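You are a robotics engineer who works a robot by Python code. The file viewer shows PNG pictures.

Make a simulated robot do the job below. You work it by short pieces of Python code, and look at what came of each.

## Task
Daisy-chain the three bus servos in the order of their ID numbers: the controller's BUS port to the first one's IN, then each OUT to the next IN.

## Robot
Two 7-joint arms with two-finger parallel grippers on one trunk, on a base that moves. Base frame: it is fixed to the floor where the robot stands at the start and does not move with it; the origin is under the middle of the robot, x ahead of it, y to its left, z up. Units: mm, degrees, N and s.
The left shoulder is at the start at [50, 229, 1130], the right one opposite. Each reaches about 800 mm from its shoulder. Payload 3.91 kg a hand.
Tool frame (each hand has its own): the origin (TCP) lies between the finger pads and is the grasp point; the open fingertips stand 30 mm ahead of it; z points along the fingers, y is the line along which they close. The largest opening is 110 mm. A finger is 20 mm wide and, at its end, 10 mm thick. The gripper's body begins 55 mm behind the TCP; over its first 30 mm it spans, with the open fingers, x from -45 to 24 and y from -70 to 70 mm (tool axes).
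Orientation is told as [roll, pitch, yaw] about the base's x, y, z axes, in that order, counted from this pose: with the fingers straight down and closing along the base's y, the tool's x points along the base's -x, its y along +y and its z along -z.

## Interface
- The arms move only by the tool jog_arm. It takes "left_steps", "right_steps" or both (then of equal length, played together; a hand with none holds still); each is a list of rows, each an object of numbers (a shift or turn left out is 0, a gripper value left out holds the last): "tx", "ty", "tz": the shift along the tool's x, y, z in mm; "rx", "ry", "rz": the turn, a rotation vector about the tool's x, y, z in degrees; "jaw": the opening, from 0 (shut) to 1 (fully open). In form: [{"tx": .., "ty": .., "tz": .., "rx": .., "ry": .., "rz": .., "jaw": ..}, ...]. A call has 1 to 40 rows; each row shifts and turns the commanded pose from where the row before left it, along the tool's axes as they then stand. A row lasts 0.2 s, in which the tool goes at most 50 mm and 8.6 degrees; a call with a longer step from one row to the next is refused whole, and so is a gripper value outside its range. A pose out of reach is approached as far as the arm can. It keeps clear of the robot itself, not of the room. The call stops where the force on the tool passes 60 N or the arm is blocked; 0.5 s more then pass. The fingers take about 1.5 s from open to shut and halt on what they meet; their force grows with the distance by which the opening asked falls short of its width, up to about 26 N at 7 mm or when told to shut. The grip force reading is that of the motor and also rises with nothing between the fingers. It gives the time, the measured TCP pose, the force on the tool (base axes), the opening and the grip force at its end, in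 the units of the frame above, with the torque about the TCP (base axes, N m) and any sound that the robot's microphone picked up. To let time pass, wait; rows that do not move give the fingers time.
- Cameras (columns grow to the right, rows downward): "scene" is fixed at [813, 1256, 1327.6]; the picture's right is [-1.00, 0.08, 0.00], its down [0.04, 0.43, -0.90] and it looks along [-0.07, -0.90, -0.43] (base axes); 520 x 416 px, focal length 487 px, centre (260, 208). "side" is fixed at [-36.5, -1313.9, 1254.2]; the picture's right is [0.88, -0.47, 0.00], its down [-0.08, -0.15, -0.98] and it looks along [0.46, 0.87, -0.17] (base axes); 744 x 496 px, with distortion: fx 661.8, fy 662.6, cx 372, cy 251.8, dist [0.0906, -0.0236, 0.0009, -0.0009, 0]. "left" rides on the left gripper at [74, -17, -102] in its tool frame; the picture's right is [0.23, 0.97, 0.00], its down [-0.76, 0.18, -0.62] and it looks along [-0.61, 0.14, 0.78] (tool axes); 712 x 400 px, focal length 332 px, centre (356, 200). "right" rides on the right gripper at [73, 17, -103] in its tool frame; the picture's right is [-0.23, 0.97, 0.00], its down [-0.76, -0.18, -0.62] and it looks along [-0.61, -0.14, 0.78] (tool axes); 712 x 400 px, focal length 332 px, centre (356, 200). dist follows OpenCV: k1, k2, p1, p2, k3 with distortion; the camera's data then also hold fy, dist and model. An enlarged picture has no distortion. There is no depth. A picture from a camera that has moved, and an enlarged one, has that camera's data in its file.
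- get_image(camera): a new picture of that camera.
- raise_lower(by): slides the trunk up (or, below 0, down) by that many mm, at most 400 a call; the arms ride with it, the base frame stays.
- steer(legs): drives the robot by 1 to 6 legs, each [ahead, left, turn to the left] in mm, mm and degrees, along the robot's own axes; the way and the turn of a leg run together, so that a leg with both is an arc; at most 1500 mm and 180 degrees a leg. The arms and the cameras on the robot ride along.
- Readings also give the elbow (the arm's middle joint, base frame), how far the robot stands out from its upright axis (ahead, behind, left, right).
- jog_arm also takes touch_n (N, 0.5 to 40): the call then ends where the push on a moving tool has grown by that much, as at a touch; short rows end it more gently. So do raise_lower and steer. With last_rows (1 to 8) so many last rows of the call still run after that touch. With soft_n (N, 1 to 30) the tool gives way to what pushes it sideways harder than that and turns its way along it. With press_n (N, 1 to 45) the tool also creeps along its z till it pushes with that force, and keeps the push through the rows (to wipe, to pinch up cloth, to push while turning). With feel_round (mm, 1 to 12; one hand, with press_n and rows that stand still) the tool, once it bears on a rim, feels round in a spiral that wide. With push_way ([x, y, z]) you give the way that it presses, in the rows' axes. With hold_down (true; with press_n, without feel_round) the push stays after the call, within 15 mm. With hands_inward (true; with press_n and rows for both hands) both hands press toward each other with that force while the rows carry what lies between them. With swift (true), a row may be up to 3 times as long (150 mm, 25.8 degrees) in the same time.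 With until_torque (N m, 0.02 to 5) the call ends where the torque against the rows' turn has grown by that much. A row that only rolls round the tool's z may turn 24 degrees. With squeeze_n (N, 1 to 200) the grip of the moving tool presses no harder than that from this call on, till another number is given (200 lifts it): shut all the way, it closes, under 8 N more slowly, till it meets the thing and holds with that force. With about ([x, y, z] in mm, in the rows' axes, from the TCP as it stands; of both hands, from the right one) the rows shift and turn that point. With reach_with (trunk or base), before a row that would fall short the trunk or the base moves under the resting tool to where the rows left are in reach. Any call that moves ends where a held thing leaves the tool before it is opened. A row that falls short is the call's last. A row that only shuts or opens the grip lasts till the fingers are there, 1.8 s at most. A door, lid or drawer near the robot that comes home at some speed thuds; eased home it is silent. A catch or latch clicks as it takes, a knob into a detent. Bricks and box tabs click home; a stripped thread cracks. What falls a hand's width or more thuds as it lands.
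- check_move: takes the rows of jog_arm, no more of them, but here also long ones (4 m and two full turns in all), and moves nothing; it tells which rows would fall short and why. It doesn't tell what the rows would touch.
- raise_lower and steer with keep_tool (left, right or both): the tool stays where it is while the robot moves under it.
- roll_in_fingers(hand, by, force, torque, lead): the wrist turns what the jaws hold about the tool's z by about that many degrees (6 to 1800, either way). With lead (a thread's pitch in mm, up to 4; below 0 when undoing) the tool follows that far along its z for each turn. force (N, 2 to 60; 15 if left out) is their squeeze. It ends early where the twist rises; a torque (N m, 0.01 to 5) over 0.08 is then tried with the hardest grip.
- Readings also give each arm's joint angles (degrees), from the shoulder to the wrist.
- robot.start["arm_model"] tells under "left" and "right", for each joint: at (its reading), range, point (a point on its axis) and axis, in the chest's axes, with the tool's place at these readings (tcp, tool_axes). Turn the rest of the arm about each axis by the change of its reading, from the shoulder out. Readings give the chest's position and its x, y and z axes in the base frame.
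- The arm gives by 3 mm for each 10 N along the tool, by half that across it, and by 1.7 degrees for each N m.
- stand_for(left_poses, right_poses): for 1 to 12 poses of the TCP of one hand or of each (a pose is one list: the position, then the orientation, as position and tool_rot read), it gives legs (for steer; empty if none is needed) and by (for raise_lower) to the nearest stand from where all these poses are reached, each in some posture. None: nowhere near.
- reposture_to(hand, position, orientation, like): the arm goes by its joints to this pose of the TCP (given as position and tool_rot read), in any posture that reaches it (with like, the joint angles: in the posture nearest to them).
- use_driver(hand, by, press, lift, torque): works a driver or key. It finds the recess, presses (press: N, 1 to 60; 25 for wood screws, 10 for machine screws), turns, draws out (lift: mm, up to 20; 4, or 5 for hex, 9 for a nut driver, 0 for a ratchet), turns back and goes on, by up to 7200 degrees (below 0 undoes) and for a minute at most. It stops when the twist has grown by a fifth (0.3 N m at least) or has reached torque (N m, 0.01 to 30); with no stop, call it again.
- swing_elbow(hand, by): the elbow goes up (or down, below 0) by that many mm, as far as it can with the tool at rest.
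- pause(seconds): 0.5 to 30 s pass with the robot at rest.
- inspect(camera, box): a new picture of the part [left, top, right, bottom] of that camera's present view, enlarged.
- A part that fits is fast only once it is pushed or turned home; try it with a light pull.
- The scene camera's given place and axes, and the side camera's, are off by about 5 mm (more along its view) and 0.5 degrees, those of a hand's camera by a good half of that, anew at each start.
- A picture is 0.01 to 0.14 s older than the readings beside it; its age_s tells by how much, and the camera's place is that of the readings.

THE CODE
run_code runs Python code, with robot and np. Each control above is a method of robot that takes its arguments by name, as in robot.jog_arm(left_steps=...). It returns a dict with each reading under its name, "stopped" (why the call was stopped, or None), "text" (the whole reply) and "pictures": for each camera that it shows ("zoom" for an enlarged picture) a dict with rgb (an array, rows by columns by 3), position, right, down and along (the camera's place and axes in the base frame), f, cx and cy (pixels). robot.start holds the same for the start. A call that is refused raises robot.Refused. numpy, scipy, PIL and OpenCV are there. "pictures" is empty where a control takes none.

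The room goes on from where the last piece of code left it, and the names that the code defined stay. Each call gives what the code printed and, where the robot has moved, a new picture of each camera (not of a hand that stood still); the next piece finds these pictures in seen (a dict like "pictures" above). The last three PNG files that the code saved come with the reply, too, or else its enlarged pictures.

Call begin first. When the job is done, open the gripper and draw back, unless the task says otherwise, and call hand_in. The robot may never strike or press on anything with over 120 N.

Request:
begin()

```text
The code runs in /workdir/runs/start0.
time_s: 0.0
left_position: [407.8, 524.2, 1060.2]
left_tool_rot: [-0.1, -0.1, -0.1]
left_wrist_force: [-0.6, -0.5, 0.6]
left_torque: [0.0, -0.02, -0.02]
left_gripper_width: 109.9
left_grasp_force: 0.0
left_joint angles: [117.8, -2.3, 101.1, 84.1, 61.3, 84.0, 102.3]
left_elbow: [326.4, 234.7, 1271.1]
right_position: [383.5, -161.2, 1023.3]
right_tool_rot: [0.1, -0.1, 0.1]
right_wrist_force: [0.5, 0.6, 0.3]
right_torque: [-0.01, -0.02, -0.02]
right_gripper_width: 110.3
right_grasp_force: 0.1
right_joint angles: [78.4, 41.2, -59.6, 117.5, -87.3, 114.0, -105.5]
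right_elbow: [292.6, -421.4, 1090.5]
trunk travel left (down, up): [-350.0, 153.0]
robot x, y, heading: [-2.0, 4.2, 0.1]
stands out: [453.0, 295.0, 595.0, 490.0]
chest position: [0.4, -0.1, 1129.7]
chest axes: [[1.0, 0.0, 0.0], [0.0, 1.0, 0.0], [0.0, 0.0, 1.0]]
at 0 s; pictures: scene, right, left, side
```

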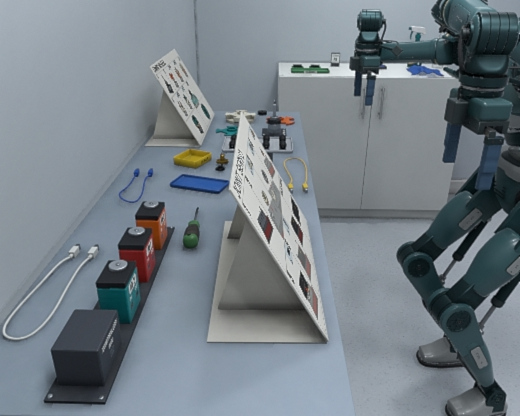

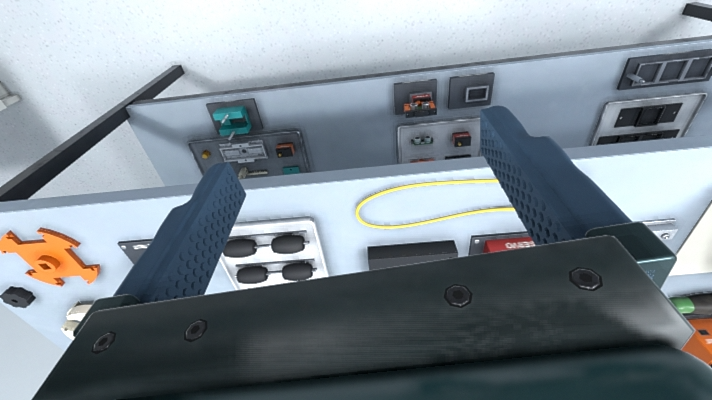

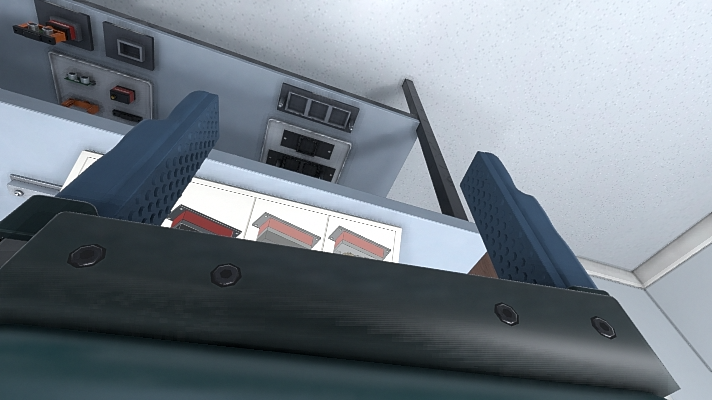

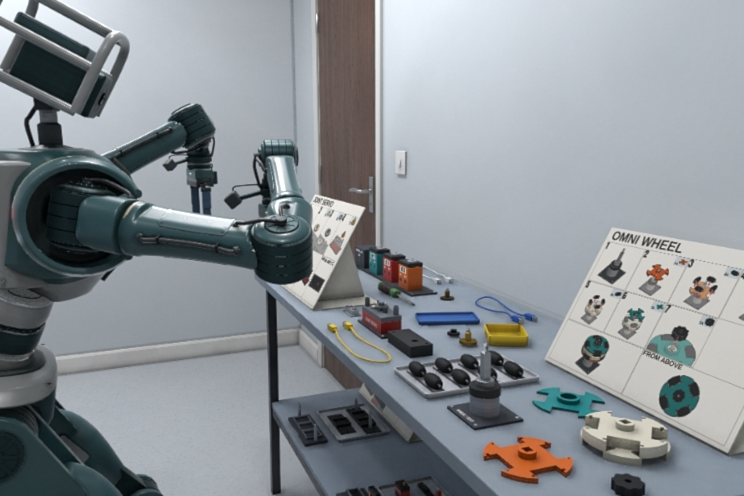

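```python
import numpy as np, json
from PIL import Image
print(robot.start.keys())
for k,v in robot.start.items():
    if k not in ('pictures','text'): print(k, v)
for c,p in robot.start['pictures'].items():
    print(c,{k:v for k,v in p.items() if k!='rgb'})
r=robot.inspect(camera='scene',box=[0,180,220,410])
r=robot.inspect(camera='side',box=[330,230,480,330])
r=robot.inspect(camera='scene',box=[100,100,330,260])
```

```text
dict_keys(['stopped', 'text', 'time_s', 'left_position', 'left_tool_rot', 'left_wrist_force', 'left_torque', 'left_gripper_width', 'left_grasp_force', 'left_joint angles', 'left_elbow', 'right_position', 'right_tool_rot', 'right_wrist_force', 'right_torque', 'right_gripper_width', 'right_grasp_force', 'right_joint angles', 'right_elbow', 'trunk travel left (down, up)', 'robot x, y, heading', 'stands out', 'chest position', 'chest axes', 'pictures', 'arm_model'])
stopped None
time_s 0.0
left_position [407.8, 524.2, 1060.2]
left_tool_rot [-0.1, -0.1, -0.1]
left_wrist_force [-0.6, -0.5, 0.6]
left_torque [0.0, -0.02, -0.02]
left_gripper_width 109.9
left_grasp_force 0.0
left_joint angles [117.8, -2.3, 101.1, 84.1, 61.3, 84.0, 102.3]
left_elbow [326.4, 234.7, 1271.1]
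right_position [383.5, -161.2, 1023.3]
right_tool_rot [0.1, -0.1, 0.1]
right_wrist_force [0.5, 0.6, 0.3]
right_torque [-0.01, -0.02, -0.02]
right_gripper_width 110.3
right_grasp_force 0.1
right_joint angles [78.4, 41.2, -59.6, 117.5, -87.3, 114.0, -105.5]
right_elbow [292.6, -421.4, 1090.5]
trunk travel left (down, up) [-350.0, 153.0]
robot x, y, heading [-2.0, 4.2, 0.1]
stands out [453.0, 295.0, 595.0, 490.0]
chest position [0.4, -0.1, 1129.7]
chest axes [[1.0, 0.0, 0.0], [0.0, 1.0, 0.0], [0.0, 0.0, 1.0]]
arm_model {'left': {'at': [117.76, -2.26, 101.1, 84.13, 61.26, 84.01, 102.35], 'range': [[-66.0, 170.0], [-23.0, 147.0], [-147.0, 147.0], [2.0, 144.0], [-164.0, 164.0], [-115.0, 115.0], [-172.0, 172.0]], 'point': [[50.0, 164.6, 0.0], [50.0, 229.0, 0.0], [132.2, 225.3, 43.3], [326.6, 236.4, 141.2], [364.4, 326.8, 140.8], [408.0, 525.0, 119.6], [408.1, 525.0, 64.6]], 'axis': [[0.0, -1.0, 0.0], [-0.4657, 0.0, 0.8849], [-0.8842, 0.0395, -0.4654], [-0.4503, 0.1923, 0.8719], [-0.2137, -0.9714, 0.1039], [-0.9766, 0.2149, -0.0002], [-0.0003, -0.0004, 1.0]], 'slides': [False, False, False, False, False, False, False], 'tcp': [408.1, 525.1, -70.4], 'tool_axes': [[-1.0, 0.0011, -0.0003], [0.0011, 1.0, 0.0004], [0.0003, 0.0004, -1.0]]}, 'right': {'at': [78.43, 41.19, -59.61, 117.49, -87.25, 114.0, -105.49], 'range': [[-66.0, 170.0], [-23.0, 147.0], [-147.0, 147.0], [2.0, 144.0], [-164.0, 164.0], [-115.0, 115.0], [-172.0, 172.0]], 'point': [[50.0, -164.6, 0.0], [50.0, -229.0, 0.0], [118.6, -290.3, -14.0], [291.7, -420.2, -39.1], [334.2, -341.4, 0.9], [383.9, -161.9, 84.2], [383.8, -161.8, 29.2]], 'axis': [[0.0, -1.0, 0.0], [-0.2005, 0.0, -0.9797], [0.7372, -0.6586, -0.1509], [-0.1535, -0.3807, 0.9119], [0.2434, 0.8798, 0.4083], [-0.964, 0.2661, 0.0014], [-0.0009, 0.002, -1.0]], 'slides':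 [False, False, False, False, False, False, False], 'tcp': [383.7, -161.6, -105.8], 'tool_axes': [[-1.0, -0.001, 0.0009], [-0.001, 1.0, 0.002], [-0.0009, 0.002, -1.0]]}}
scene {'position': array([ 813. , 1256. , 1327.6]), 'right': array([-0.9967,  0.0815,  0.    ]), 'down': array([ 0.0355,  0.4334, -0.9005]), 'along': array([-0.0734, -0.8975, -0.4349]), 'f': 487.4, 'cx': 260.0, 'cy': 208.0, 'age_s': 0.082}
right {'position': array([ 309.4, -145. , 1126.6]), 'right': array([2.267e-01, 9.740e-01, 1.000e-04]), 'down': array([ 0.763 , -0.1777,  0.6215]), 'along': array([ 0.6054, -0.1408, -0.7834]), 'f': 331.8, 'cx': 356.0, 'cy': 200.0, 'age_s': 0.097}
left {'position': array([ 335.7,  508.1, 1162.3]), 'right': array([-2.272e-01,  9.739e-01, -3.000e-04]), 'down': array([0.7604, 0.1776, 0.6246]), 'along': array([ 0.6084,  0.1417, -0.7809]), 'f': 331.8, 'cx': 356.0, 'cy': 200.0, 'age_s': 0.092}
side {'position': array([  -36.5, -1313.9,  1254.2]), 'right': array([ 0.8839, -0.4677,  0.    ]), 'down': array([-0.0809, -0.153 , -0.9849]), 'along': array([ 0.4607,  0.8705, -0.1731]), 'f': 661.8, 'cx': 372.0, 'cy': 251.8, 'fy': 662.6, 'dist': array([ 0.0906, -0.0236,  0.0009, -0.0009,  0.    ]), 'model': 'radial', 'age_s': 0.089}
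at 0 s; pictures: 002_zoom.png, 003_zoom.png, 004_zoom.png
```

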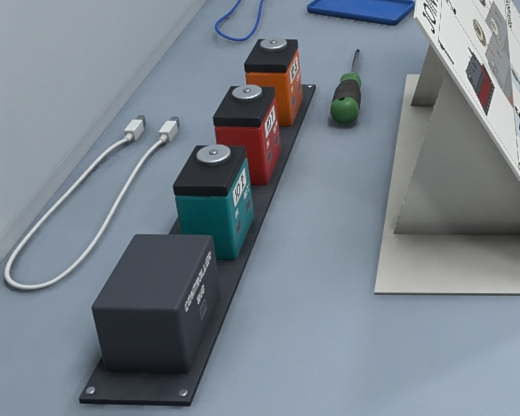

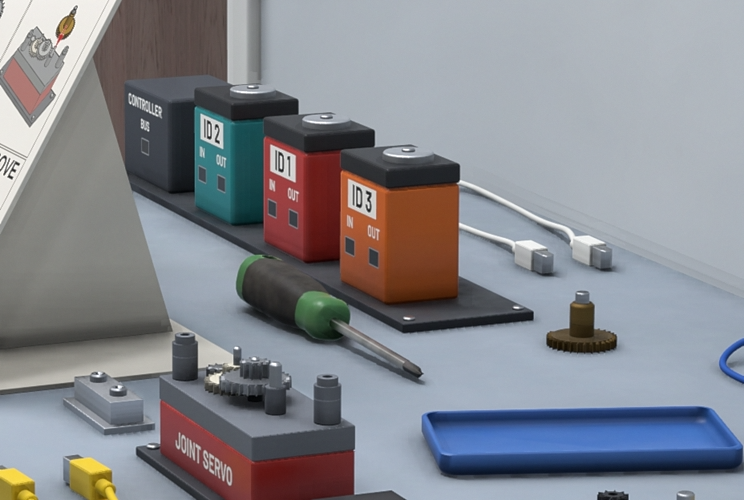

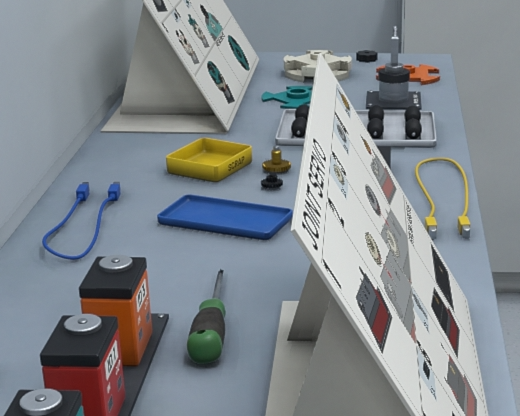

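```python
import cv2
from scipy.spatial.transform import Rotation as Rot
np.set_printoptions(precision=1,suppress=True,linewidth=150)
def ray(p,u,v):
    if 'dist' in p and p.get('dist') is not None:
        K=np.array([[p['f'],0,p['cx']],[0,p.get('fy',p['f']),p['cy']],[0,0,1.]])
        x,y=cv2.undistortPoints(np.array([[[u,v]]],float),K,np.array(p['dist'],float))[0,0]
    else:
        x=(u-p['cx'])/p['f']; y=(v-p['cy'])/p.get('fy',p['f'])
    d=np.array(p['right'])*x+np.array(p['down'])*y+np.array(p['along'])
    return np.array(p['position'],float),d/np.linalg.norm(d)
def tri(*obs):
    A=np.zeros((3,3));b=np.zeros(3);rs=[]
    for p,u,v in obs:
        o,d=ray(p,u,v);M=np.eye(3)-np.outer(d,d);A+=M;b+=M@o;rs.append((o,M))
    X=np.linalg.solve(A,b)
    return X,np.array([np.linalg.norm(M@(X-o)) for o,M in rs])
def onplane(p,u,v,val,ax=2):
    o,d=ray(p,u,v);return o+d*(val-o[ax])/d[ax]
def proj(p,X):
    q=np.array(X,float)-p['position']
    x,y,z=q@p['right'],q@p['down'],q@p['along']
    if 'dist' in p:
        K=np.array([[p['f'],0,p['cx']],[0,p.get('fy',p['f']),p['cy']],[0,0,1.]])
        return cv2.projectPoints(np.array([[x,y,z]]),np.zeros(3),np.zeros(3),K,np.array(p['dist'],float))[0][0,0]
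    return np.array([p['cx']+p['f']*x/z,p['cy']+p.get('fy',p['f'])*y/z])
Z={}
def zoom(name,cam,box):
    r=robot.inspect(camera=cam,box=[int(round(b)) for b in box]);Z[name]=r['pictures']['zoom'];return Z[name]
zoom('s1','side',[345,235,465,315])
zoom('c1','scene',[50,190,200,310])
zoom('c2','scene',[0,230,110,350])
for k in Z: print(k,{a:b for a,b in Z[k].items() if a!='rgb'},Z[k]['rgb'].shape)
```

```text
s1 {'position': array([  -36.5, -1313.9,  1254.2]), 'right': array([ 0.9, -0.5,  0. ]), 'down': array([-0.1, -0.2, -1. ]), 'along': array([ 0.5,  0.9, -0.2]), 'f': 4107.4, 'cx': 167.3, 'cy': 106.5, 'age_s': 0.089} (500, 744, 3)
c1 {'position': array([ 813. , 1256. , 1327.6]), 'right': array([-1. ,  0.1,  0. ]), 'down': array([ 0. ,  0.4, -0.9]), 'along': array([-0.1, -0.9, -0.4]), 'f': 1689.6, 'cx': 728.0, 'cy': 62.4, 'age_s': 0.082} (416, 520, 3)
c2 {'position': array([ 813. , 1256. , 1327.6]), 'right': array([-1. ,  0.1,  0. ]), 'down': array([ 0. ,  0.4, -0.9]), 'along': array([-0.1, -0.9, -0.4]), 'f': 1689.6, 'cx': 901.3, 'cy': -76.3, 'age_s': 0.082} (416, 520, 3)
at 0 s; pictures: 005_zoom.png, 006_zoom.png, 007_zoom.png
```

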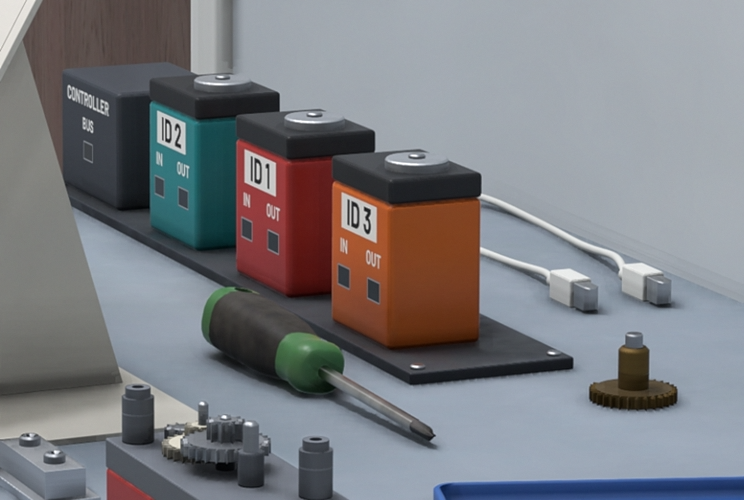

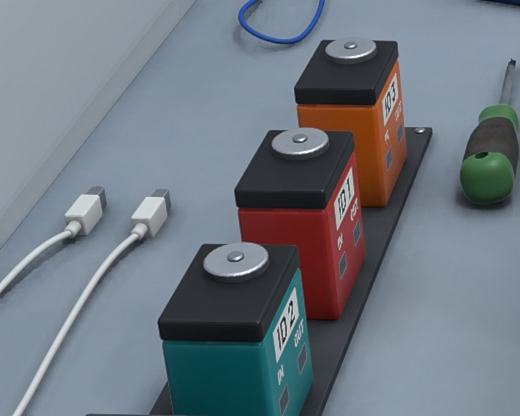

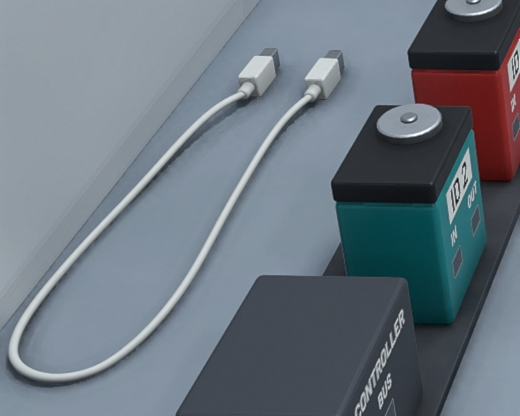

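```python
s1,c1,c2=Z['s1'],Z['c1'],Z['c2']
for n,a,b in [('horn3',(416,156),(350,45)),('horn1',(314,116),(300,138)),('horn2',(222,76),(235,257)),
 ('3in',(343,276),(389,159)),('3out',(373,290),(400,132)),('1in',(246,229),(343,264)),('1out',(273,242),(355,233)),('2in',(159,186),(284,398)),('2out',(183,198),(302,359)),
 ('wplugA',(568,286),(149,212)),('wplugB',(642,281),(84,209)),('screw',(417,367),(420,130))]:
    print(n,*tri((s1,*a),(c1,*b)))
sc=robot.start['pictures']['scene'];sd=robot.start['pictures']['side']
zoom('s2','side',[255,185,405,345])
zoom('c3','scene',[190,100,350,360])
zoom('s3','side',[310,280,560,390])
```

```text
horn3 [963.7 322.3 894.8] [1.1 1.1]
horn1 [976.  440.  894.8] [1.6 1.6]
horn2 [989.  560.  896.1] [1.5 1.5]
3in [942.7 353.5 832.8] [1.3 1.3]
3out [939.2 319.5 832.9] [1.3 1.3]
1in [955.1 471.1 833.6] [2. 2.]
1out [952.5 438.7 833.1] [1.9 1.9]
2in [967.9 589.3 834.4] [2.4 2.4]
2out [964.6 556.8 833.6] [1.9 1.9]
wplugA [1083.   369.1  811.1] [2.2 2.2]
wplugB [1122.6  361.9  810.9] [2.1 2.1]
screw [933.1 268.8 807.1] [1.4 1.4]
at 0 s; pictures: 008_zoom.png, 009_zoom.png, 010_zoom.png
```

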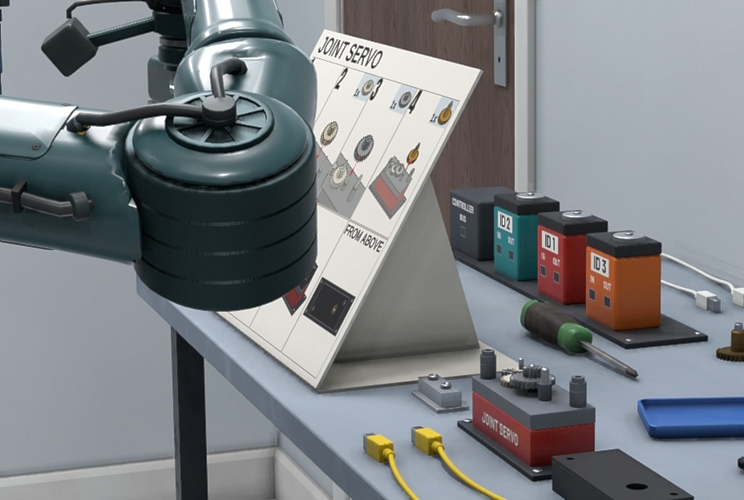

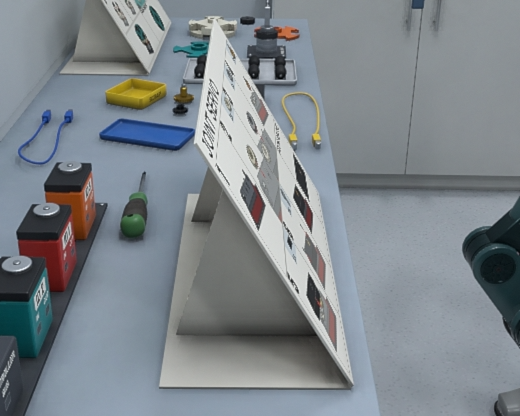

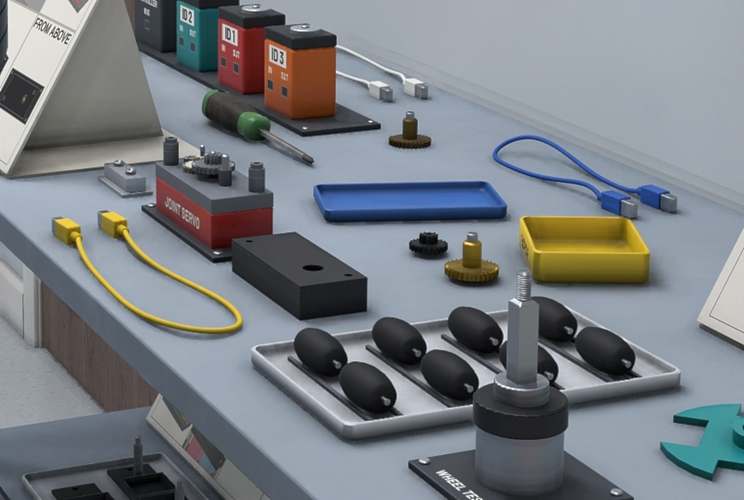

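```python
s2,c3,s3=Z['s2'],Z['c3'],Z['s3']
print('sign top R',*tri((s2,481,70),(c3,215,22)))
print('sign top L',*tri((s2,325,29),(c3,195,143)))
for n,p,uv in [('base nearL',c3,(353,387)),('base farL',c3,(160,387)),('base farR',c3,(188,194)),('base nearR',s2,(318,391)),
 ('table edge',c3,(380,416)),('table edge',c3,(312,20)),('table edge',s2,(138,283)),('table edge',s2,(380,500)),
 ('sd handle',c3,(132,238)),('sd tip',c3,(144,177)),('sd tip',s3,(313,163)),('gear',s3,(410,147)),
 ('wall',sc,(0,312)),('wall',sc,(140,150))]:
    print(n,onplane(p,*uv,802))
for n,a,b in [('y1',(66,231),(316,140)),('y2',(113,225),(293,140)),('yloop',(236,328),(297,93)),('b1',(615,201),(68,117)),('b2',(655,196),(46,116)),('bloop',(508,139),(35,163))]:
    print(n,*tri((s3,*a),(c3,*b)))
def length(p,pts,z=805):
    P=np.array([onplane(p,*q,z) for q in pts]);return P,np.linalg.norm(np.diff(P,axis=0),axis=1).sum()
print(length(c2,[(247,92),(213,112),(170,155),(110,218),(60,272),(25,325),(14,358),(30,374),(62,378),(110,362),(160,315),(200,258),(235,195),(270,138),(312,94)]))
print(length(s3,[(76,239),(90,262),(120,292),(160,318),(205,331),(235,329),(240,320),(225,302),(190,283),(150,262),(125,236)]))
print(length(s3,[(602,195),(580,183),(545,178),(510,168),(494,154),(505,141),(530,137),(555,147),(585,170),(615,186),(640,191)]))
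```

```text
sign top R [ 770.1  252.8 1063.3] [1.8 1.8]
sign top L [ 803.7  662.6 1067.7] [2. 2.]
base nearL [656.6 665.1 802. ]
base farL [846.7 649.5 802. ]
base farR [812.  235.9 802. ]
base nearR [616.6 252.1 802. ]
table edge [639.6 706.6 802. ]
table edge [ 472.8 -727.5  802. ]
table edge [620.  742.9 802. ]
table edge [540.2 -40.1 802. ]
sd handle [887.9 356.7 802. ]
sd tip [878.3 173.6 802. ]
sd tip [878.3 167.4 802. ]
gear [989.2 175.6 802. ]
wall [1203.5  544.8  802. ]
wall [1082.  -298.2  802. ]
y1 [591.   66.4 806. ] [3.5 3.5]
y2 [630.3  63.6 806.2] [2.9 2.9]
yloop [ 593.4 -189.4  801. ] [4.4 4.4]
b1 [1022.7  -74.9  807.3] [0.5 0.5]
b2 [1062.   -79.6  808.1] [0.1 0.1]
bloop [1053.9  117.5  810.7] [5.3 5.3]
(array([[1127.9,  373.5,  805. ],
       [1141.6,  394.5,  805. ],
       [1152.7,  438.2,  805. ],
       [1165.9,  496.3,  805. ],
       [1175.3,  541.2,  805. ],
       [1177.1,  581.9,  805. ],
       [1173.1,  605.9,  805. ],
       [1161.5,  617.9,  805. ],
       [1145.9,  621.9,  805. ],
       [1127.7,  612.4,  805. ],
       [1115.2,  579.5,  805. ],
       [1109.1,  535.2,  805. ],
       [1106.4,  480.4,  805. ],
       [1101.9,  425.2,  805. ],
       [1089.2,  378.9,  805. ]]), np.float64(532.2157455586873))
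(array([[ 585.6,   43.6,  805. ],
       [ 569.9,  -15.4,  805. ],
       [ 558.6,  -89.8,  805. ],
       [ 558.1, -153.4,  805. ],
       [ 572.8, -191.3,  805. ],
       [ 592.7, -197.2,  805. ],
       [ 604.7, -182.8,  805. ],
       [ 614.2, -144.4,  805. ],
       [ 612.6,  -95.1,  805. ],
       [ 609.8,  -36.4,  805. ],
       [ 623. ,   33. ,  805. ]]), np.float64(498.4205259137552))
(array([[1031.9,  -47.8,  805. ],
       [1040.2,   -8.6,  805. ],
       [1023.9,   18.8,  805. ],
       [1017.7,   60.7,  805. ],
       [1035.4,  108.1,  805. ],
       [1074.2,  143.1,  805. ],
       [1104.6,  144.7,  805. ],
       [1101.2,  102.8,  805. ],
       [1072.2,   24. ,  805. ],
       [1060.5,  -30.4,  805. ],
       [1068.7,  -53. ,  805. ]]), np.float64(453.3633240410718))
at 0 s; pictures: none, as the robot has not moved
```

```python
R0=np.diag([-1.,1,-1])
def RM(rpy): return Rot.from_euler('xyz',rpy,degrees=True).as_matrix()@R0
def RPY(R): return Rot.from_matrix(R@R0).as_euler('xyz',degrees=True)
TH=-6.1
RT=Rot.from_euler('z',TH,degrees=True).as_matrix()
def T2B(p): return RT@np.array(p,float)
def B2T(p): return RT.T@np.array(p,float)
for n,p in [('3out',[939.2,319.5,833]),('2in',[967.9,589.3,834]),('wA',[1083,369,811]),('wB',[1122.6,362,811]),('b1',[1022.7,-75,807]),('b2',[1062,-80,808]),('y1',[591,66,806]),('y2',[630,64,806]),('edge',[639.6,706.6,802]),('edge',[472.8,-727,802]),('edge',[540,-40,802]),('wall',[1203,545,802]),('wall',[1082,-298,802]),('sT',[770,253,1063]),('sT',[804,663,1068])]:
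    print(n,B2T(p))
print('foot',onplane(sc,417,355,30),onplane(sc,447,412,30))
print('knee',onplane(sc,398,255,-100,1),onplane(sc,425,330,100,1))
for nm,pose in [('wB',[1122.6,362,835,0,0,-96]),('wA',[1083,369,835,0,0,-96]),('2in',[945,590,858,0,0,-6]),('b2',[1062,-80,835,0,0,-96])]:
    for h in ('left','right'):
        try:
            r=robot.stand_for(**{h+'_poses':[pose]});print(nm,h,r['text'])
        except Exception as e: print(nm,h,e)
```

```text
3out [899.9 417.5 833. ]
2in [899.8 688.8 834. ]
wA [1037.7  482.   811. ]
wB [1077.8  479.2  811. ]
b1 [1024.9   34.1  807. ]
b2 [1064.5   33.3  808. ]
y1 [580.6 128.4 806. ]
y2 [619.6 130.6 806. ]
edge [560.9 770.6 802. ]
edge [ 547.4 -672.6  802. ]
edge [541.2  17.6 802. ]
wall [1138.3  669.7  802. ]
wall [1107.5 -181.3  802. ]
sT [ 738.8  333.4 1063. ]
sT [ 729.   744.7 1068. ]
foot [ 108.2 -104.1   30. ] [108.2 161.4  30. ]
knee [ 239.5 -100.   477.9] [202.8 100.  325.1]
wB left legs: None
by: None
wB right legs: [[900.0, 1125.0, 0.0]]
by: -100.0
wA left legs: [[300.0, 225.0, 0.0], [0.0, 0.0, -60.0]]
by: -100.0
wA right legs: [[300.0, 375.0, 0.0], [0.0, 0.0, 60.0]]
by: -100.0
2in left legs: [[300.0, 375.0, 0.0], [0.0, 0.0, -30.0]]
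by: -100.0
2in right legs: [[300.0, 450.0, 0.0], [0.0, 0.0, 60.0]]
by: 0.0
b2 left legs: None
by: None
b2 right legs: None
by: None
at 0 s; pictures: scene, side
```

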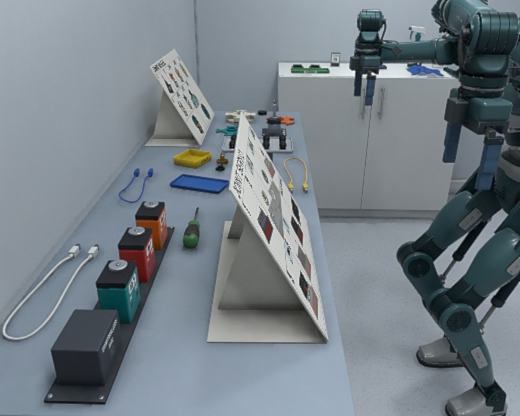

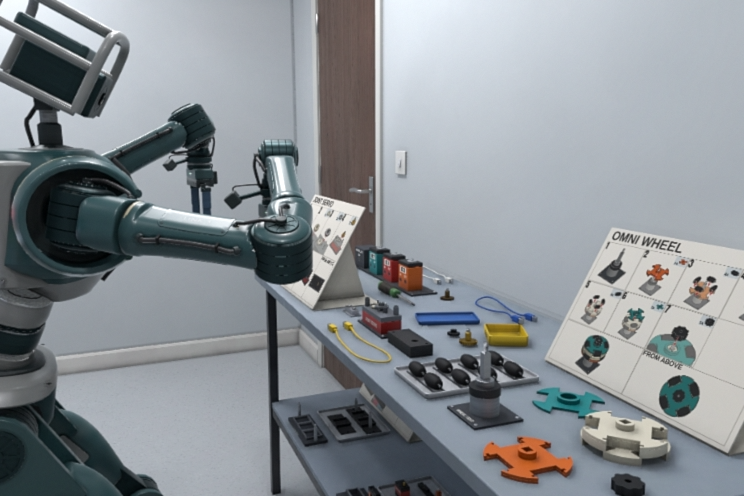

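```python
from scipy.optimize import least_squares
AM=robot.start['arm_model']
def fk(h,q):
    m=AM[h];R=np.eye(3);t=np.zeros(3);pts=[]
    for i in range(7):
        p=np.array(m['point'][i]);a=np.array(m['axis'][i]);a=a/np.linalg.norm(a)
        pts.append(R@p+t)
        Ri=Rot.from_rotvec(a*np.radians(q[i]-m['at'][i])).as_matrix()
        t=t+R@(p-Ri@p);R=R@Ri
    return R@np.array(m['tcp'])+t,R@np.array(m['tool_axes']).T,np.array(pts)
def ik(h,P,R,q0,w=0.02,ez=None):
    lo,hi=np.array(AM[h]['range']).T
    def f(q):
        p,r,pts=fk(h,q)
        e=[p-P,Rot.from_matrix(r@R.T).as_rotvec()*300,w*(q-q0)]
        if ez is not None: e.append([0.02*(pts[3][2]-ez)])
        return np.concatenate(e)
    s=least_squares(f,np.clip(q0,lo+2,hi-2),bounds=(lo+1,hi-1))
    return s.x,np.linalg.norm(s.fun[:6])
def chestT(u,v,z,hd):  # in table frame
    return np.array([u,v,z]),Rot.from_euler('z',hd,degrees=True).as_matrix()
def signdist(P):
    # table frame; sign as a slanted slab
    a=np.array([583,802.]);b=np.array([738,1067.]);q=np.array([P[0],P[2]])
    t=np.clip((q-a)@(b-a)/((b-a)@(b-a)),0,1);d=np.linalg.norm(q-a-t*(b-a))
    dv=max(0,330-P[1],P[1]-748);return np.hypot(d,dv)
def armclear(pts,tcp):
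    L=[pts[1],pts[3],pts[5],tcp];out=[]
    for a,b in zip(L[:-1],L[1:]):
        out.append(min(signdist(a+(b-a)*t) for t in np.linspace(0,1,25)))
    return np.array(out)
rng=np.random.default_rng(0)
def postures(h,stand,P,rpy,n=12):
    c,Rc=chestT(*stand);Pl=Rc.T@(np.array(P)-c);Rl=Rc.T@RM(rpy)
    lo,hi=np.array(AM[h]['range']).T;res=[]
    for k in range(n):
        q,e=ik(h,Pl,Rl,rng.uniform(lo,hi)*0.7,w=0.002,ez=300)
        if e<1:
            p,r,pts=fk(h,q);W=pts@Rc.T+c
            if not any(np.abs(q-x[0]).max()<12 for x in res): res.append((q,W[3],armclear(W,Rc@p+c)))
    return res
for nm,st,P,rpy in [('BUS',(300,600,1283,90),(875,800,858),(0,0,0)),('1in',(300,500,1283,90),(875,570,858),(0,0,0)),('wB',(300,430,1250,90),(1078,480,834),(0,0,-90)),('y',(300,100,1200,90),(620,130,834),(0,0,90))]:
    print(nm)
    for q,e,c in postures('right',st,P,rpy): print('  ',q,e,c)
```

```text
BUS
   [-54.5 115.  -29.8  94.3 163.  -10.4  38.3] [ 814.1  759.5 1339.8] [252.7 137.9 147.7]
   [ -65.    68.2   30.5   94.3 -104.    55.3  -98.3] [ 820.7  561.6 1222.7] [169.2 125.2 147.9]
   [ 105.1   46.2  146.    94.3 -106.3  -23.6  -33.8] [ 760.3  853.8 1321. ] [250.  135.  147.7]
   [-63.7 122.7 -30.2  94.3  37.7  12.2 171. ] [ 795.3  800.3 1338. ] [253.8 137.4 147.7]
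   [ -57.   116.9  -29.6   94.3   -2.5   10.  -154.3] [ 809.9  769.8 1340.1] [253.4 137.9 147.8]
   [105.1  46.2 146.   94.3  73.7  23.6 146.1] [ 760.4  853.7 1321. ] [250.  135.  147.7]
1in
   [164.8  74.1 104.8 101.1  13.3   4.4 170.8] [ 832.4  572.4 1345.8] [253.9 132.9 138.3]
   [-65.   36.8  45.9 101.1  63.2 -68.   61. ] [ 726.1  338.6 1169. ] [102.7  71.7 138.3]
   [ -7.2 105.5 -81.1 101.1 161.6  -4.5  20.7] [ 833.1  561.1 1345.7] [253.8 133.  138.2]
   [ -65.    36.8   45.9  101.  -116.8   68.  -119.1] [ 726.1  338.7 1169. ] [102.7  71.7 138.4]
   [ 163.8   74.   105.5  101.1 -163.    -4.5  -12.7] [ 832.3  573.8 1345.7] [253.9 132.9 138.2]
wB
   [ 40.6  62.7 146.   35.3 -85.7 -67.8  70.6] [ 809.7  553.4 1138.9] [ 93.2 101.5 342.5]
   [169.   95.1 104.1  35.3  -4.   49.7 -88.7] [ 836.   475.8 1203. ] [149.3 167.7 342.4]
   [ -3.5  85.  -85.6  35.3  -1.2  49.7 -89.6] [ 836.1  478.7 1203.1] [149.4 167.8 342.5]
   [-37.4  83.1 -39.3  35.4 163.  -50.3  95.6] [ 835.3  462.2 1201.2] [147.8 165.7 342.4]
   [  37.4   83.1 -140.7   35.4 -163.   -50.3   84.4] [ 835.3  497.9 1201.1] [147.8 165.7 342.4]
y
at 0 s; pictures: none, as the robot has not moved
```

```python
S=dict(robot.start)
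def upd(r):
    for k,v in r.items():
        if k not in('pictures',): S[k]=v
    return r
def pose(h='right'): return np.array(S[h+'_position'],float),RM(S[h+'_tool_rot'])
def rows_to(P0,Ra,P1,Rb,step=40,rstep=7,n=None):
    rv=Rot.from_matrix(Ra.T@Rb).as_rotvec(degrees=True)
    if n is None: n=max(1,int(np.ceil(max(np.linalg.norm(P1-P0)/step,np.linalg.norm(rv)/rstep))))
    rows=[];R=Ra.copy()
    for i in range(n):
        d=R.T@(P1-P0)/n
        rows.append(dict(tx=float(d[0]),ty=float(d[1]),tz=float(d[2]),rx=float(rv[0]/n),ry=float(rv[1]/n),rz=float(rv[2]/n)))
        R=R@Rot.from_rotvec(rv/n,degrees=True).as_matrix()
    return rows
def st(h='right'):
    P,R=pose(h)
    print(h,'T pos',B2T(P),'T rpy',RPY(RT.T@R),'F',RT.T@np.array(S[h+'_wrist_force']),'w',S[h+'_gripper_width'],'gf',S[h+'_grasp_force'],'q',np.array(S[h+'_joint angles']),'elb',B2T(S[h+'_elbow']),'stop',S.get('stopped'))
def mv(P=None,R=None,h='right',jaw=None,step=40,rstep=7,check=False,quiet=False,**kw):
    # P,R in table frame (R: rpy or matrix)
    P0,Ra=pose(h)
    P1=P0 if P is None else T2B(P)
    Rb=Ra if R is None else RT@(RM(R) if np.ndim(R)==1 else R)
    rows=rows_to(P0,Ra,P1,Rb,step,rstep)
    if jaw is not None:
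        for x in rows: x['jaw']=float(jaw)
    if check:
        r=robot.check_move(**{h+'_steps':rows[:40]});print(r['text']);return r
    for i in range(0,len(rows),40):
        r=upd(robot.jog_arm(**{h+'_steps':rows[i:i+40]},**kw))
        if r['stopped']: break
    if not quiet: st(h)
    return r
def base():
    x,y,hd=S['robot x, y, heading'];print('base T',B2T([x,y,0])[:2],'hd',hd-TH,'chest',B2T(S['chest position']),'travel',S['trunk travel left (down, up)'],'out',S['stands out'])
r=upd(robot.raise_lower(by=120));print(r['text'])
mv(B2T([230,300,1130]),(0,0,6.1),h='left',check=True)
mv(B2T([230,300,1130]),(0,0,6.1),h='left')
base()
```

```text
time_s: 2.1
left_position: [408.4, 525.8, 1179.0]
left_tool_rot: [-0.1, -0.1, -0.1]
left_wrist_force: [0.1, -0.8, -0.6]
left_torque: [-0.02, -0.06, -0.01]
left_gripper_width: 109.9
left_grasp_force: 0.1
left_joint angles: [117.5, -2.3, 101.1, 84.2, 61.5, 83.9, 102.3]
left_elbow: [327.5, 236.6, 1392.2]
right_position: [382.6, -162.3, 1143.5]
right_tool_rot: [0.1, 0.0, 0.0]
right_wrist_force: [1.0, -0.5, -0.7]
right_torque: [0.0, 0.01, -0.01]
right_gripper_width: 110.3
right_grasp_force: 0.0
right_joint angles: [78.0, 41.2, -59.4, 117.6, -87.6, 114.1, -105.6]
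right_elbow: [292.9, -419.7, 1210.3]
trunk travel left (down, up): [-470.0, 33.0]
robot x, y, heading: [-2.0, 4.2, 0.1]
stands out: [454.0, 295.0, 595.0, 490.0]
chest position: [0.9, -0.4, 1250.2]
chest axes: [[1.0, 0.0, -0.0003], [0.0, 1.0, 0.0], [0.0003, 0.0, 1.0]]
left hand would fall short: row 8 (row 8: joint 1, 3, 4 at its end (1 is at the shoulder); short by 24.0 mm and 0.0 degrees; the last pose is in reach with the trunk moved by -50.0 mm; with reach_with the robot looks for a place from which the rows are in reach)
left T pos [ 210.1  342.1 1136. ] T rpy [-0.  -0.2  6. ] F [ 0.2  0.5 -0.3] w 109.9 gf 0.1 q [168.1 -19.1 145.3 144.   34.6  42.2 120.1] elb [ 112.7  150.3 1535.2] stop None
base T [-2.4  4. ] hd 6.199999999999999 chest [  -0.     0.2 1248.5] travel [-470.0, 33.0] out [429.0, 295.0, 388.0, 489.0]
at 5 s; pictures: scene, right, left, side
```

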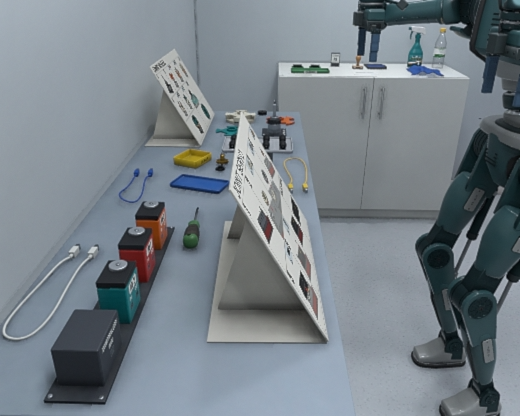

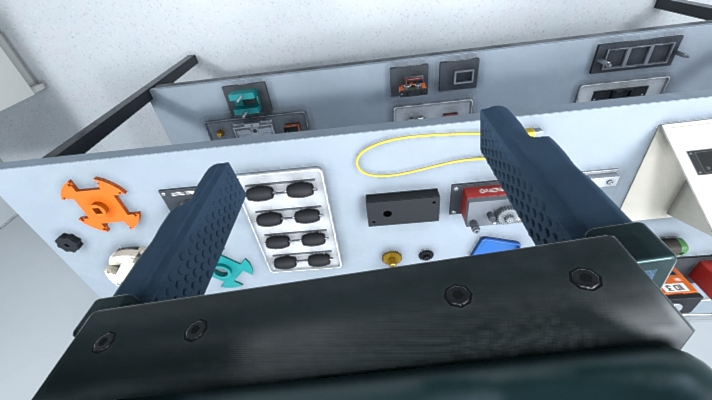

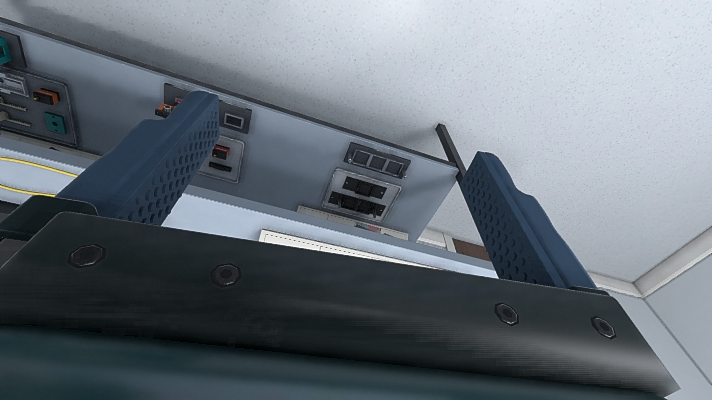

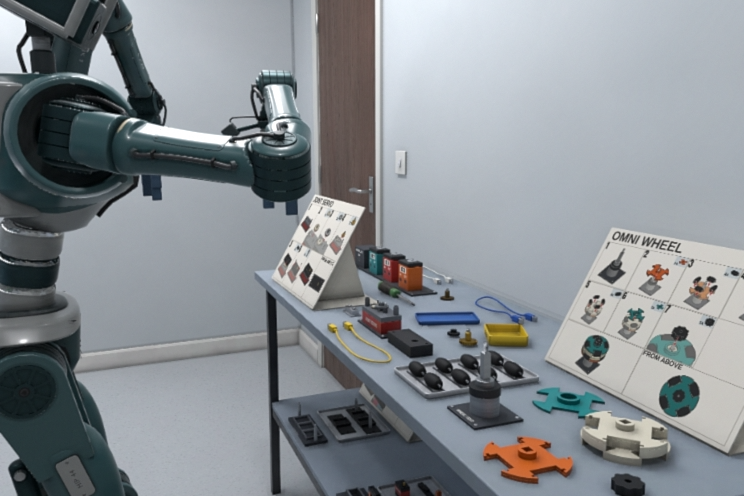

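```python
def chest(): return np.array(S['chest position'],float),np.array(S['chest axes'],float).T
def fkw(h,q):
    c,Rc=chest();p,R,pts=fk(h,q);return Rc@p+c,Rc@R,pts@Rc.T+c
def goq(h,q):
    p,R,pts=fkw(h,q)
    r=upd(robot.reposture_to(hand=h,position=[float(x) for x in p],orientation=[float(x) for x in RPY(R)],like=[float(x) for x in q]));st(h);return r
for q in ([0,8,0,100,0,0,0],[-10,8,0,110,0,0,90],[-10,8,0,110,0,0,-90],[-10,8,0,110,90,0,0]):
    p,R,pts=fkw('left',q);print(q,p,RPY(R),pts[3],R[:,0])
try:
    goq('left',[-10,10,0,115,0,0,0])
except Exception as e: print(e)
base()
```

```text
[0, 8, 0, 100, 0, 0, 0] [ 556.1  263.3 1006.2] [ 141.   -77.2 -141.7] [ 70.1 272.3 941.4] [ 0.2  0.1 -1. ]
[-10, 8, 0, 110, 0, 0, 90] [ 502.2  251.6 1006.6] [-99.9  -7.9  88.6] [ 16.5 272.3 942.6] [-0.  -1.  -0.1]
[-10, 8, 0, 110, 0, 0, -90] [ 502.2  251.7 1006.7] [ 99.9   7.9 -91.4] [ 16.5 272.3 942.6] [0.  1.  0.1]
[-10, 8, 0, 110, 90, 0, 0] [ 502.2  251.5 1006.4] [-99.9  -7.9  88.6] [ 16.5 272.3 942.6] [-0.  -1.  -0.1]
it found no way there; nothing moved
base T [-2.4  4. ] hd 6.199999999999999 chest [  -0.     0.2 1248.5] travel [-470.0, 33.0] out [429.0, 295.0, 388.0, 489.0]
at 5 s; pictures: scene, side
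```

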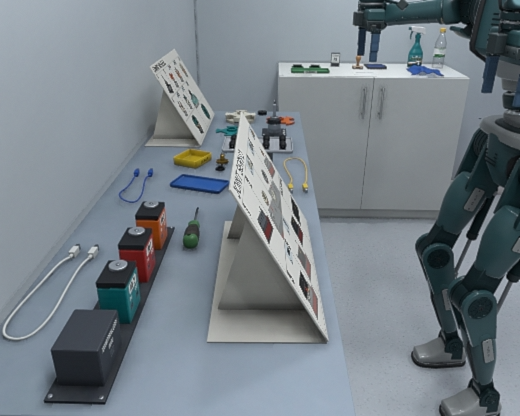

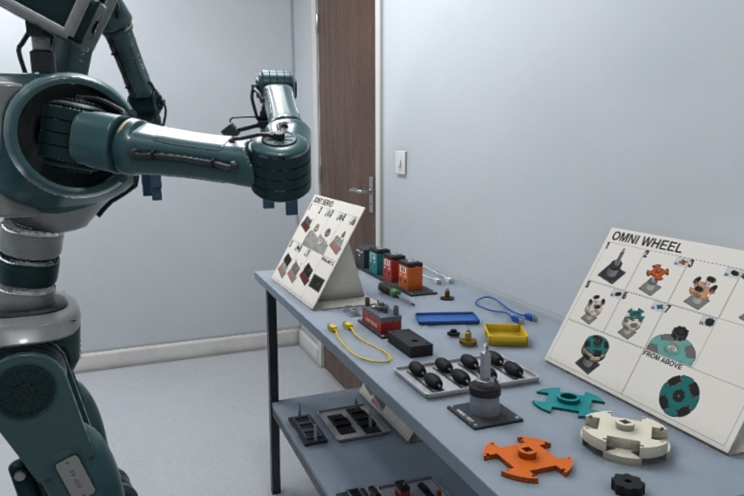

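```python
q0=np.array(S['left_joint angles']);
W=[q0,[125,10,110,130,35,42,100],[80,35,70,130,25,42,70],[30,35,30,130,10,42,30],[-20,12,0,120,0,20,0]]
for a,b in zip(W[:-1],W[1:]):
    for t in (0.33,0.66,1):
        q=np.array(a)*(1-t)+np.array(b)*t;p,R,pts=fkw('left',q);print(q,p,pts[5],pts[3])
```

```text
[153.9  -9.5 133.7 139.4  34.7  42.1 113.5] [ 222.   366.1 1099.3] [ 246.3  377.9 1287.4] [ 198.1  192.4 1519. ]
[139.7   0.1 122.  134.8  34.9  42.1 106.8] [ 168.2  422.6 1068.1] [ 222.7  438.9 1249.4] [ 258.8  246.8 1477.7]
[125.  10. 110. 130.  35.  42. 100.] [  81.1  479.2 1059.6] [ 173.3  495.3 1225. ] [ 301.4  301.6 1416. ]
[110.1  18.2  96.8 130.   31.7  42.   90.1] [ -37.2  492.9 1107.7] [ 102.1  518.4 1234.4] [ 321.4  345.2 1345.4]
[ 95.3  26.5  83.6 130.   28.4  42.   80.2] [-121.7  481.5 1205.6] [  49.4  521.9 1277.7] [ 317.2  385.3 1275.4]
[ 80  35  70 130  25  42  70] [-146.6  446.1 1334.9] [  33.1  507.4 1342.6] [ 290.6  422.4 1212.9]
[ 63.5  35.   56.8 130.   20.1  42.   56.8] [ -69.5  421.9 1447.2] [  98.5  485.3 1384.9] [ 273.5  420.7 1149.2]
[ 47.   35.   43.6 130.   15.1  42.   43.6] [  52.8  383.9 1503.7] [ 183.2  453.6 1384.3] [ 239.8  418.3 1091.2]
[ 30  35  30 130  10  42  30] [ 188.9  332.9 1488.7] [ 263.6  412.8 1333.4] [ 189.1  415.2 1042.1]
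[ 13.5  27.4  20.1 126.7   6.7  34.7  20.1] [ 329.9  326.5 1405.4] [ 319.2  379.8 1223.4] [131.8 378.  988.3]
[ -3.   19.8  10.2 123.4   3.4  27.5  10.2] [ 418.2  295.  1257.4] [ 319.6  330.8 1099. ] [ 54.5 337.6 957.3]
[-20  12   0 120   0  20   0] [ 426.5  235.9 1078.3] [263.  266.  986.3] [-34.8 293.6 956.6]
at 5 s; pictures: none, as the robot has not moved
```

```python
W=[[125,10,110,115,35,42,100],[85,30,80,110,25,35,70],[55,35,52,115,18,30,50],[25,30,26,120,10,25,25],[-20,12,0,120,0,20,0]]
for q in W:
    try: goq('left',q)
    except Exception as e: print(q,e);break
base()
```

```text
left T pos [  93.4  582.6 1077.7] T rpy [12.8 21.6 19. ] F [ 0.6 -0.1  0.5] w 109.9 gf 0.1 q [123.4   9.9 109.2 114.8  37.6  43.   97.8] elb [ 271.7  329.2 1409.3] stop None
left T pos [-157.1  622.2 1290.6] T rpy [68.7 81.6 66.2] F [-0.6  0.4 -0.2] w 109.9 gf 0.1 q [ 96.5  28.5  81.9 110.    3.   32.5  87.9] elb [ 266.6  425.2 1283.4] stop None
left T pos [  -2.9  540.2 1529.1] T rpy [174.2  41.  177.5] F [-0.4 -0.2 -0.2] w 109.9 gf 0.2 q [122.5   3.6  81.6 115.1  94.4 -78.4 -55.9] elb [ 276.7  300.6 1419.9] stop None
left T pos [ 295.   437.1 1467.4] T rpy [ 172.2   -4.  -170.8] F [ 0.4 -0.3 -0.1] w 109.9 gf 0.0 q [ 106.1  -21.9   99.3  119.8 -105.4  108.    92. ] elb [ 317.5  165.9 1326. ] stop None
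left T pos [ 400.4  280.3 1079.3] T rpy [ 158.1  -58.5 -158.9] F [ 0.1  0.2 -0.5] w 109.9 gf 0.0 q [-19.9  11.4   0.4 119.7  -2.   20.3   1.7] elb [-65.8 285.9 959. ] stop None
base T [-2.4  4. ] hd 6.199999999999999 chest [  -0.2    0.5 1251. ] travel [-470.0, 33.0] out [462.0, 295.0, 343.0, 491.0]
at 22 s; pictures: scene, left, side
```

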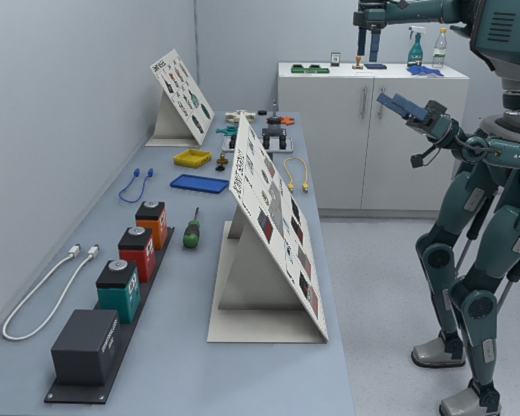

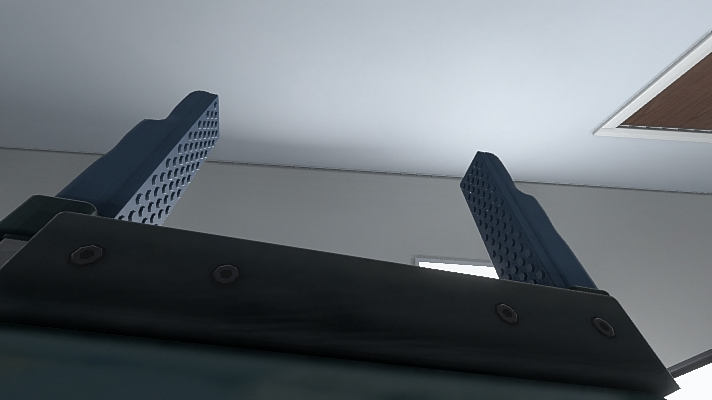

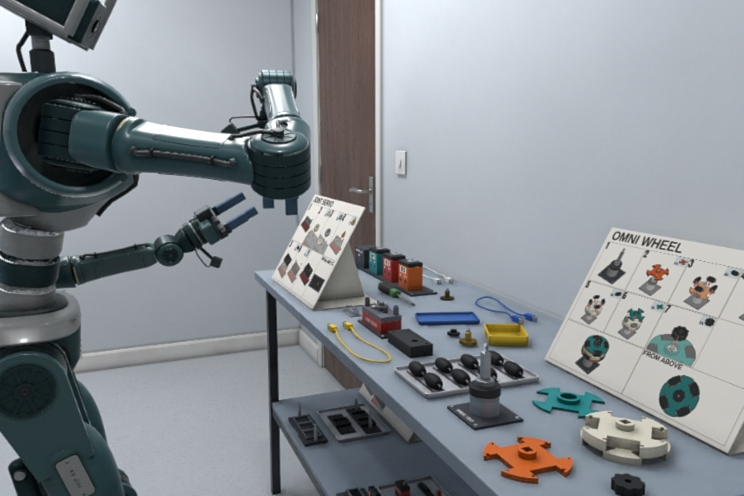

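```python
r=upd(robot.steer(legs=[[0,0,83.8]]));base();st('right');print(r['stopped'])
```

```text
base T [3.  3.2] hd 90.5 chest [  -0.     0.4 1251. ] travel [-470.0, 33.0] out [462.0, 295.0, 342.0, 491.0]
right T pos [ 157.4  386.  1143. ] T rpy [ 0.   0.1 90.6] F [ 0.2 -0.9  0. ] w 110.3 gf 0.0 q [  78.8   41.4  -60.2  117.5  -87.1  113.6 -105.5] elb [ 416.8  295.9 1213.1] stop None
None
at 26 s; pictures: scene, right, left, side
```

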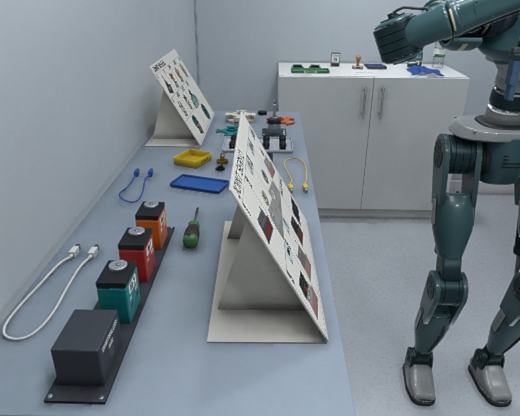

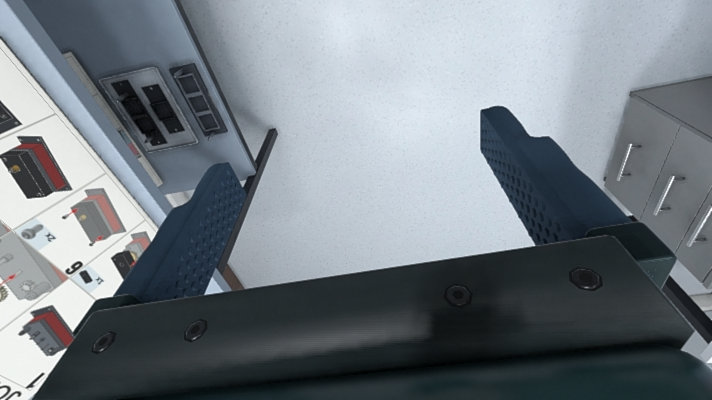

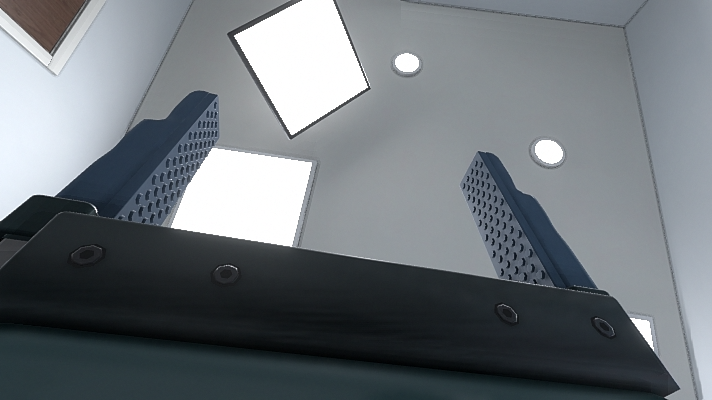

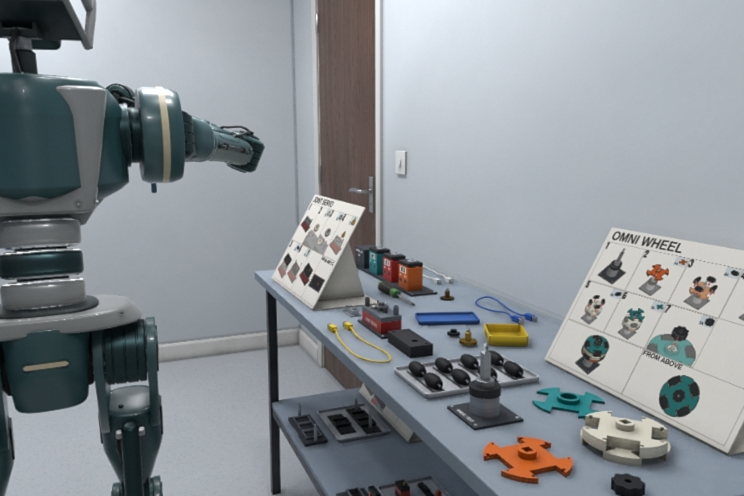

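```python
sc=seen['scene'];sd=seen['side']
for uv in [(433,150),(434,230),(402,375)]: print(B2T(onplane(sc,*uv,30,1)))
print(B2T(onplane(sc,402,380,10)))
for uv in [(159,345),(162,440)]: print(B2T(onplane(sd,*uv,-30,1)))
# shelf edge and table edge
pr=seen['right']
print('table edge',B2T(onplane(pr,22,20,802)),B2T(onplane(pr,160,200,802)))
print('leg foot',B2T(onplane(pr,274,131,0)))
for uv in [(255,272),(330,338),(497,494)]: print(B2T(onplane(sd,*uv,802)))
zoom('a','side',[230,250,510,496]);
```

```text
[233.7  55.1 890.9]
[191.1  50.6 640.8]
[214.2  53.1  70.9]
[197.6  15.3  10. ]
[182.1 -10.7 855.4]
[179.6 -11.  663.2]
table edge [548.2 302.6 802. ] [545.  584.9 802. ]
leg foot [605.  852.6   0. ]
[548.9 861.6 802. ]
[551.8  67.9 802. ]
[ 545.  -635.6  802. ]
at 26 s; pictures: 034_zoom.png
```

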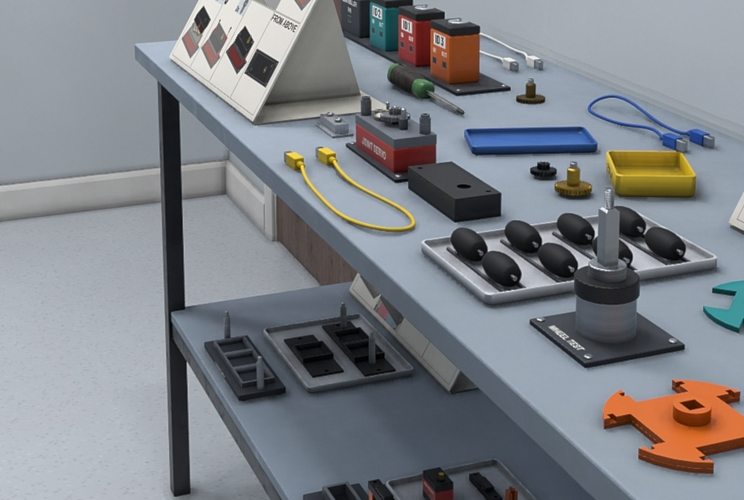

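```python
def armstat(h='right'):
    p,R,pts=fkw(h,np.array(S[h+'_joint angles']));W=pts@RT;print('clear',armclear(W,B2T(p)),'fkerr',B2T(p)-B2T(S[h+'_position']),'wrist',W[5])
mv((400,450,1120),(0,0,60),check=True)
mv((400,450,1120),(0,0,60))
mv((620,250,1080),(0,0,10),check=True)
```

```text
every row is in reach
right T pos [ 401.1  449.9 1122. ] T rpy [ 0.1  0.2 59.9] F [-0.2  0.2  0. ] w 110.3 gf 0.0 q [  81.    69.6  -67.9   95.9  -91.5  103.9 -123.8] elb [ 511.5  180.7 1242.5] stop None
every row is in reach
at 28 s; pictures: scene, right, side
```

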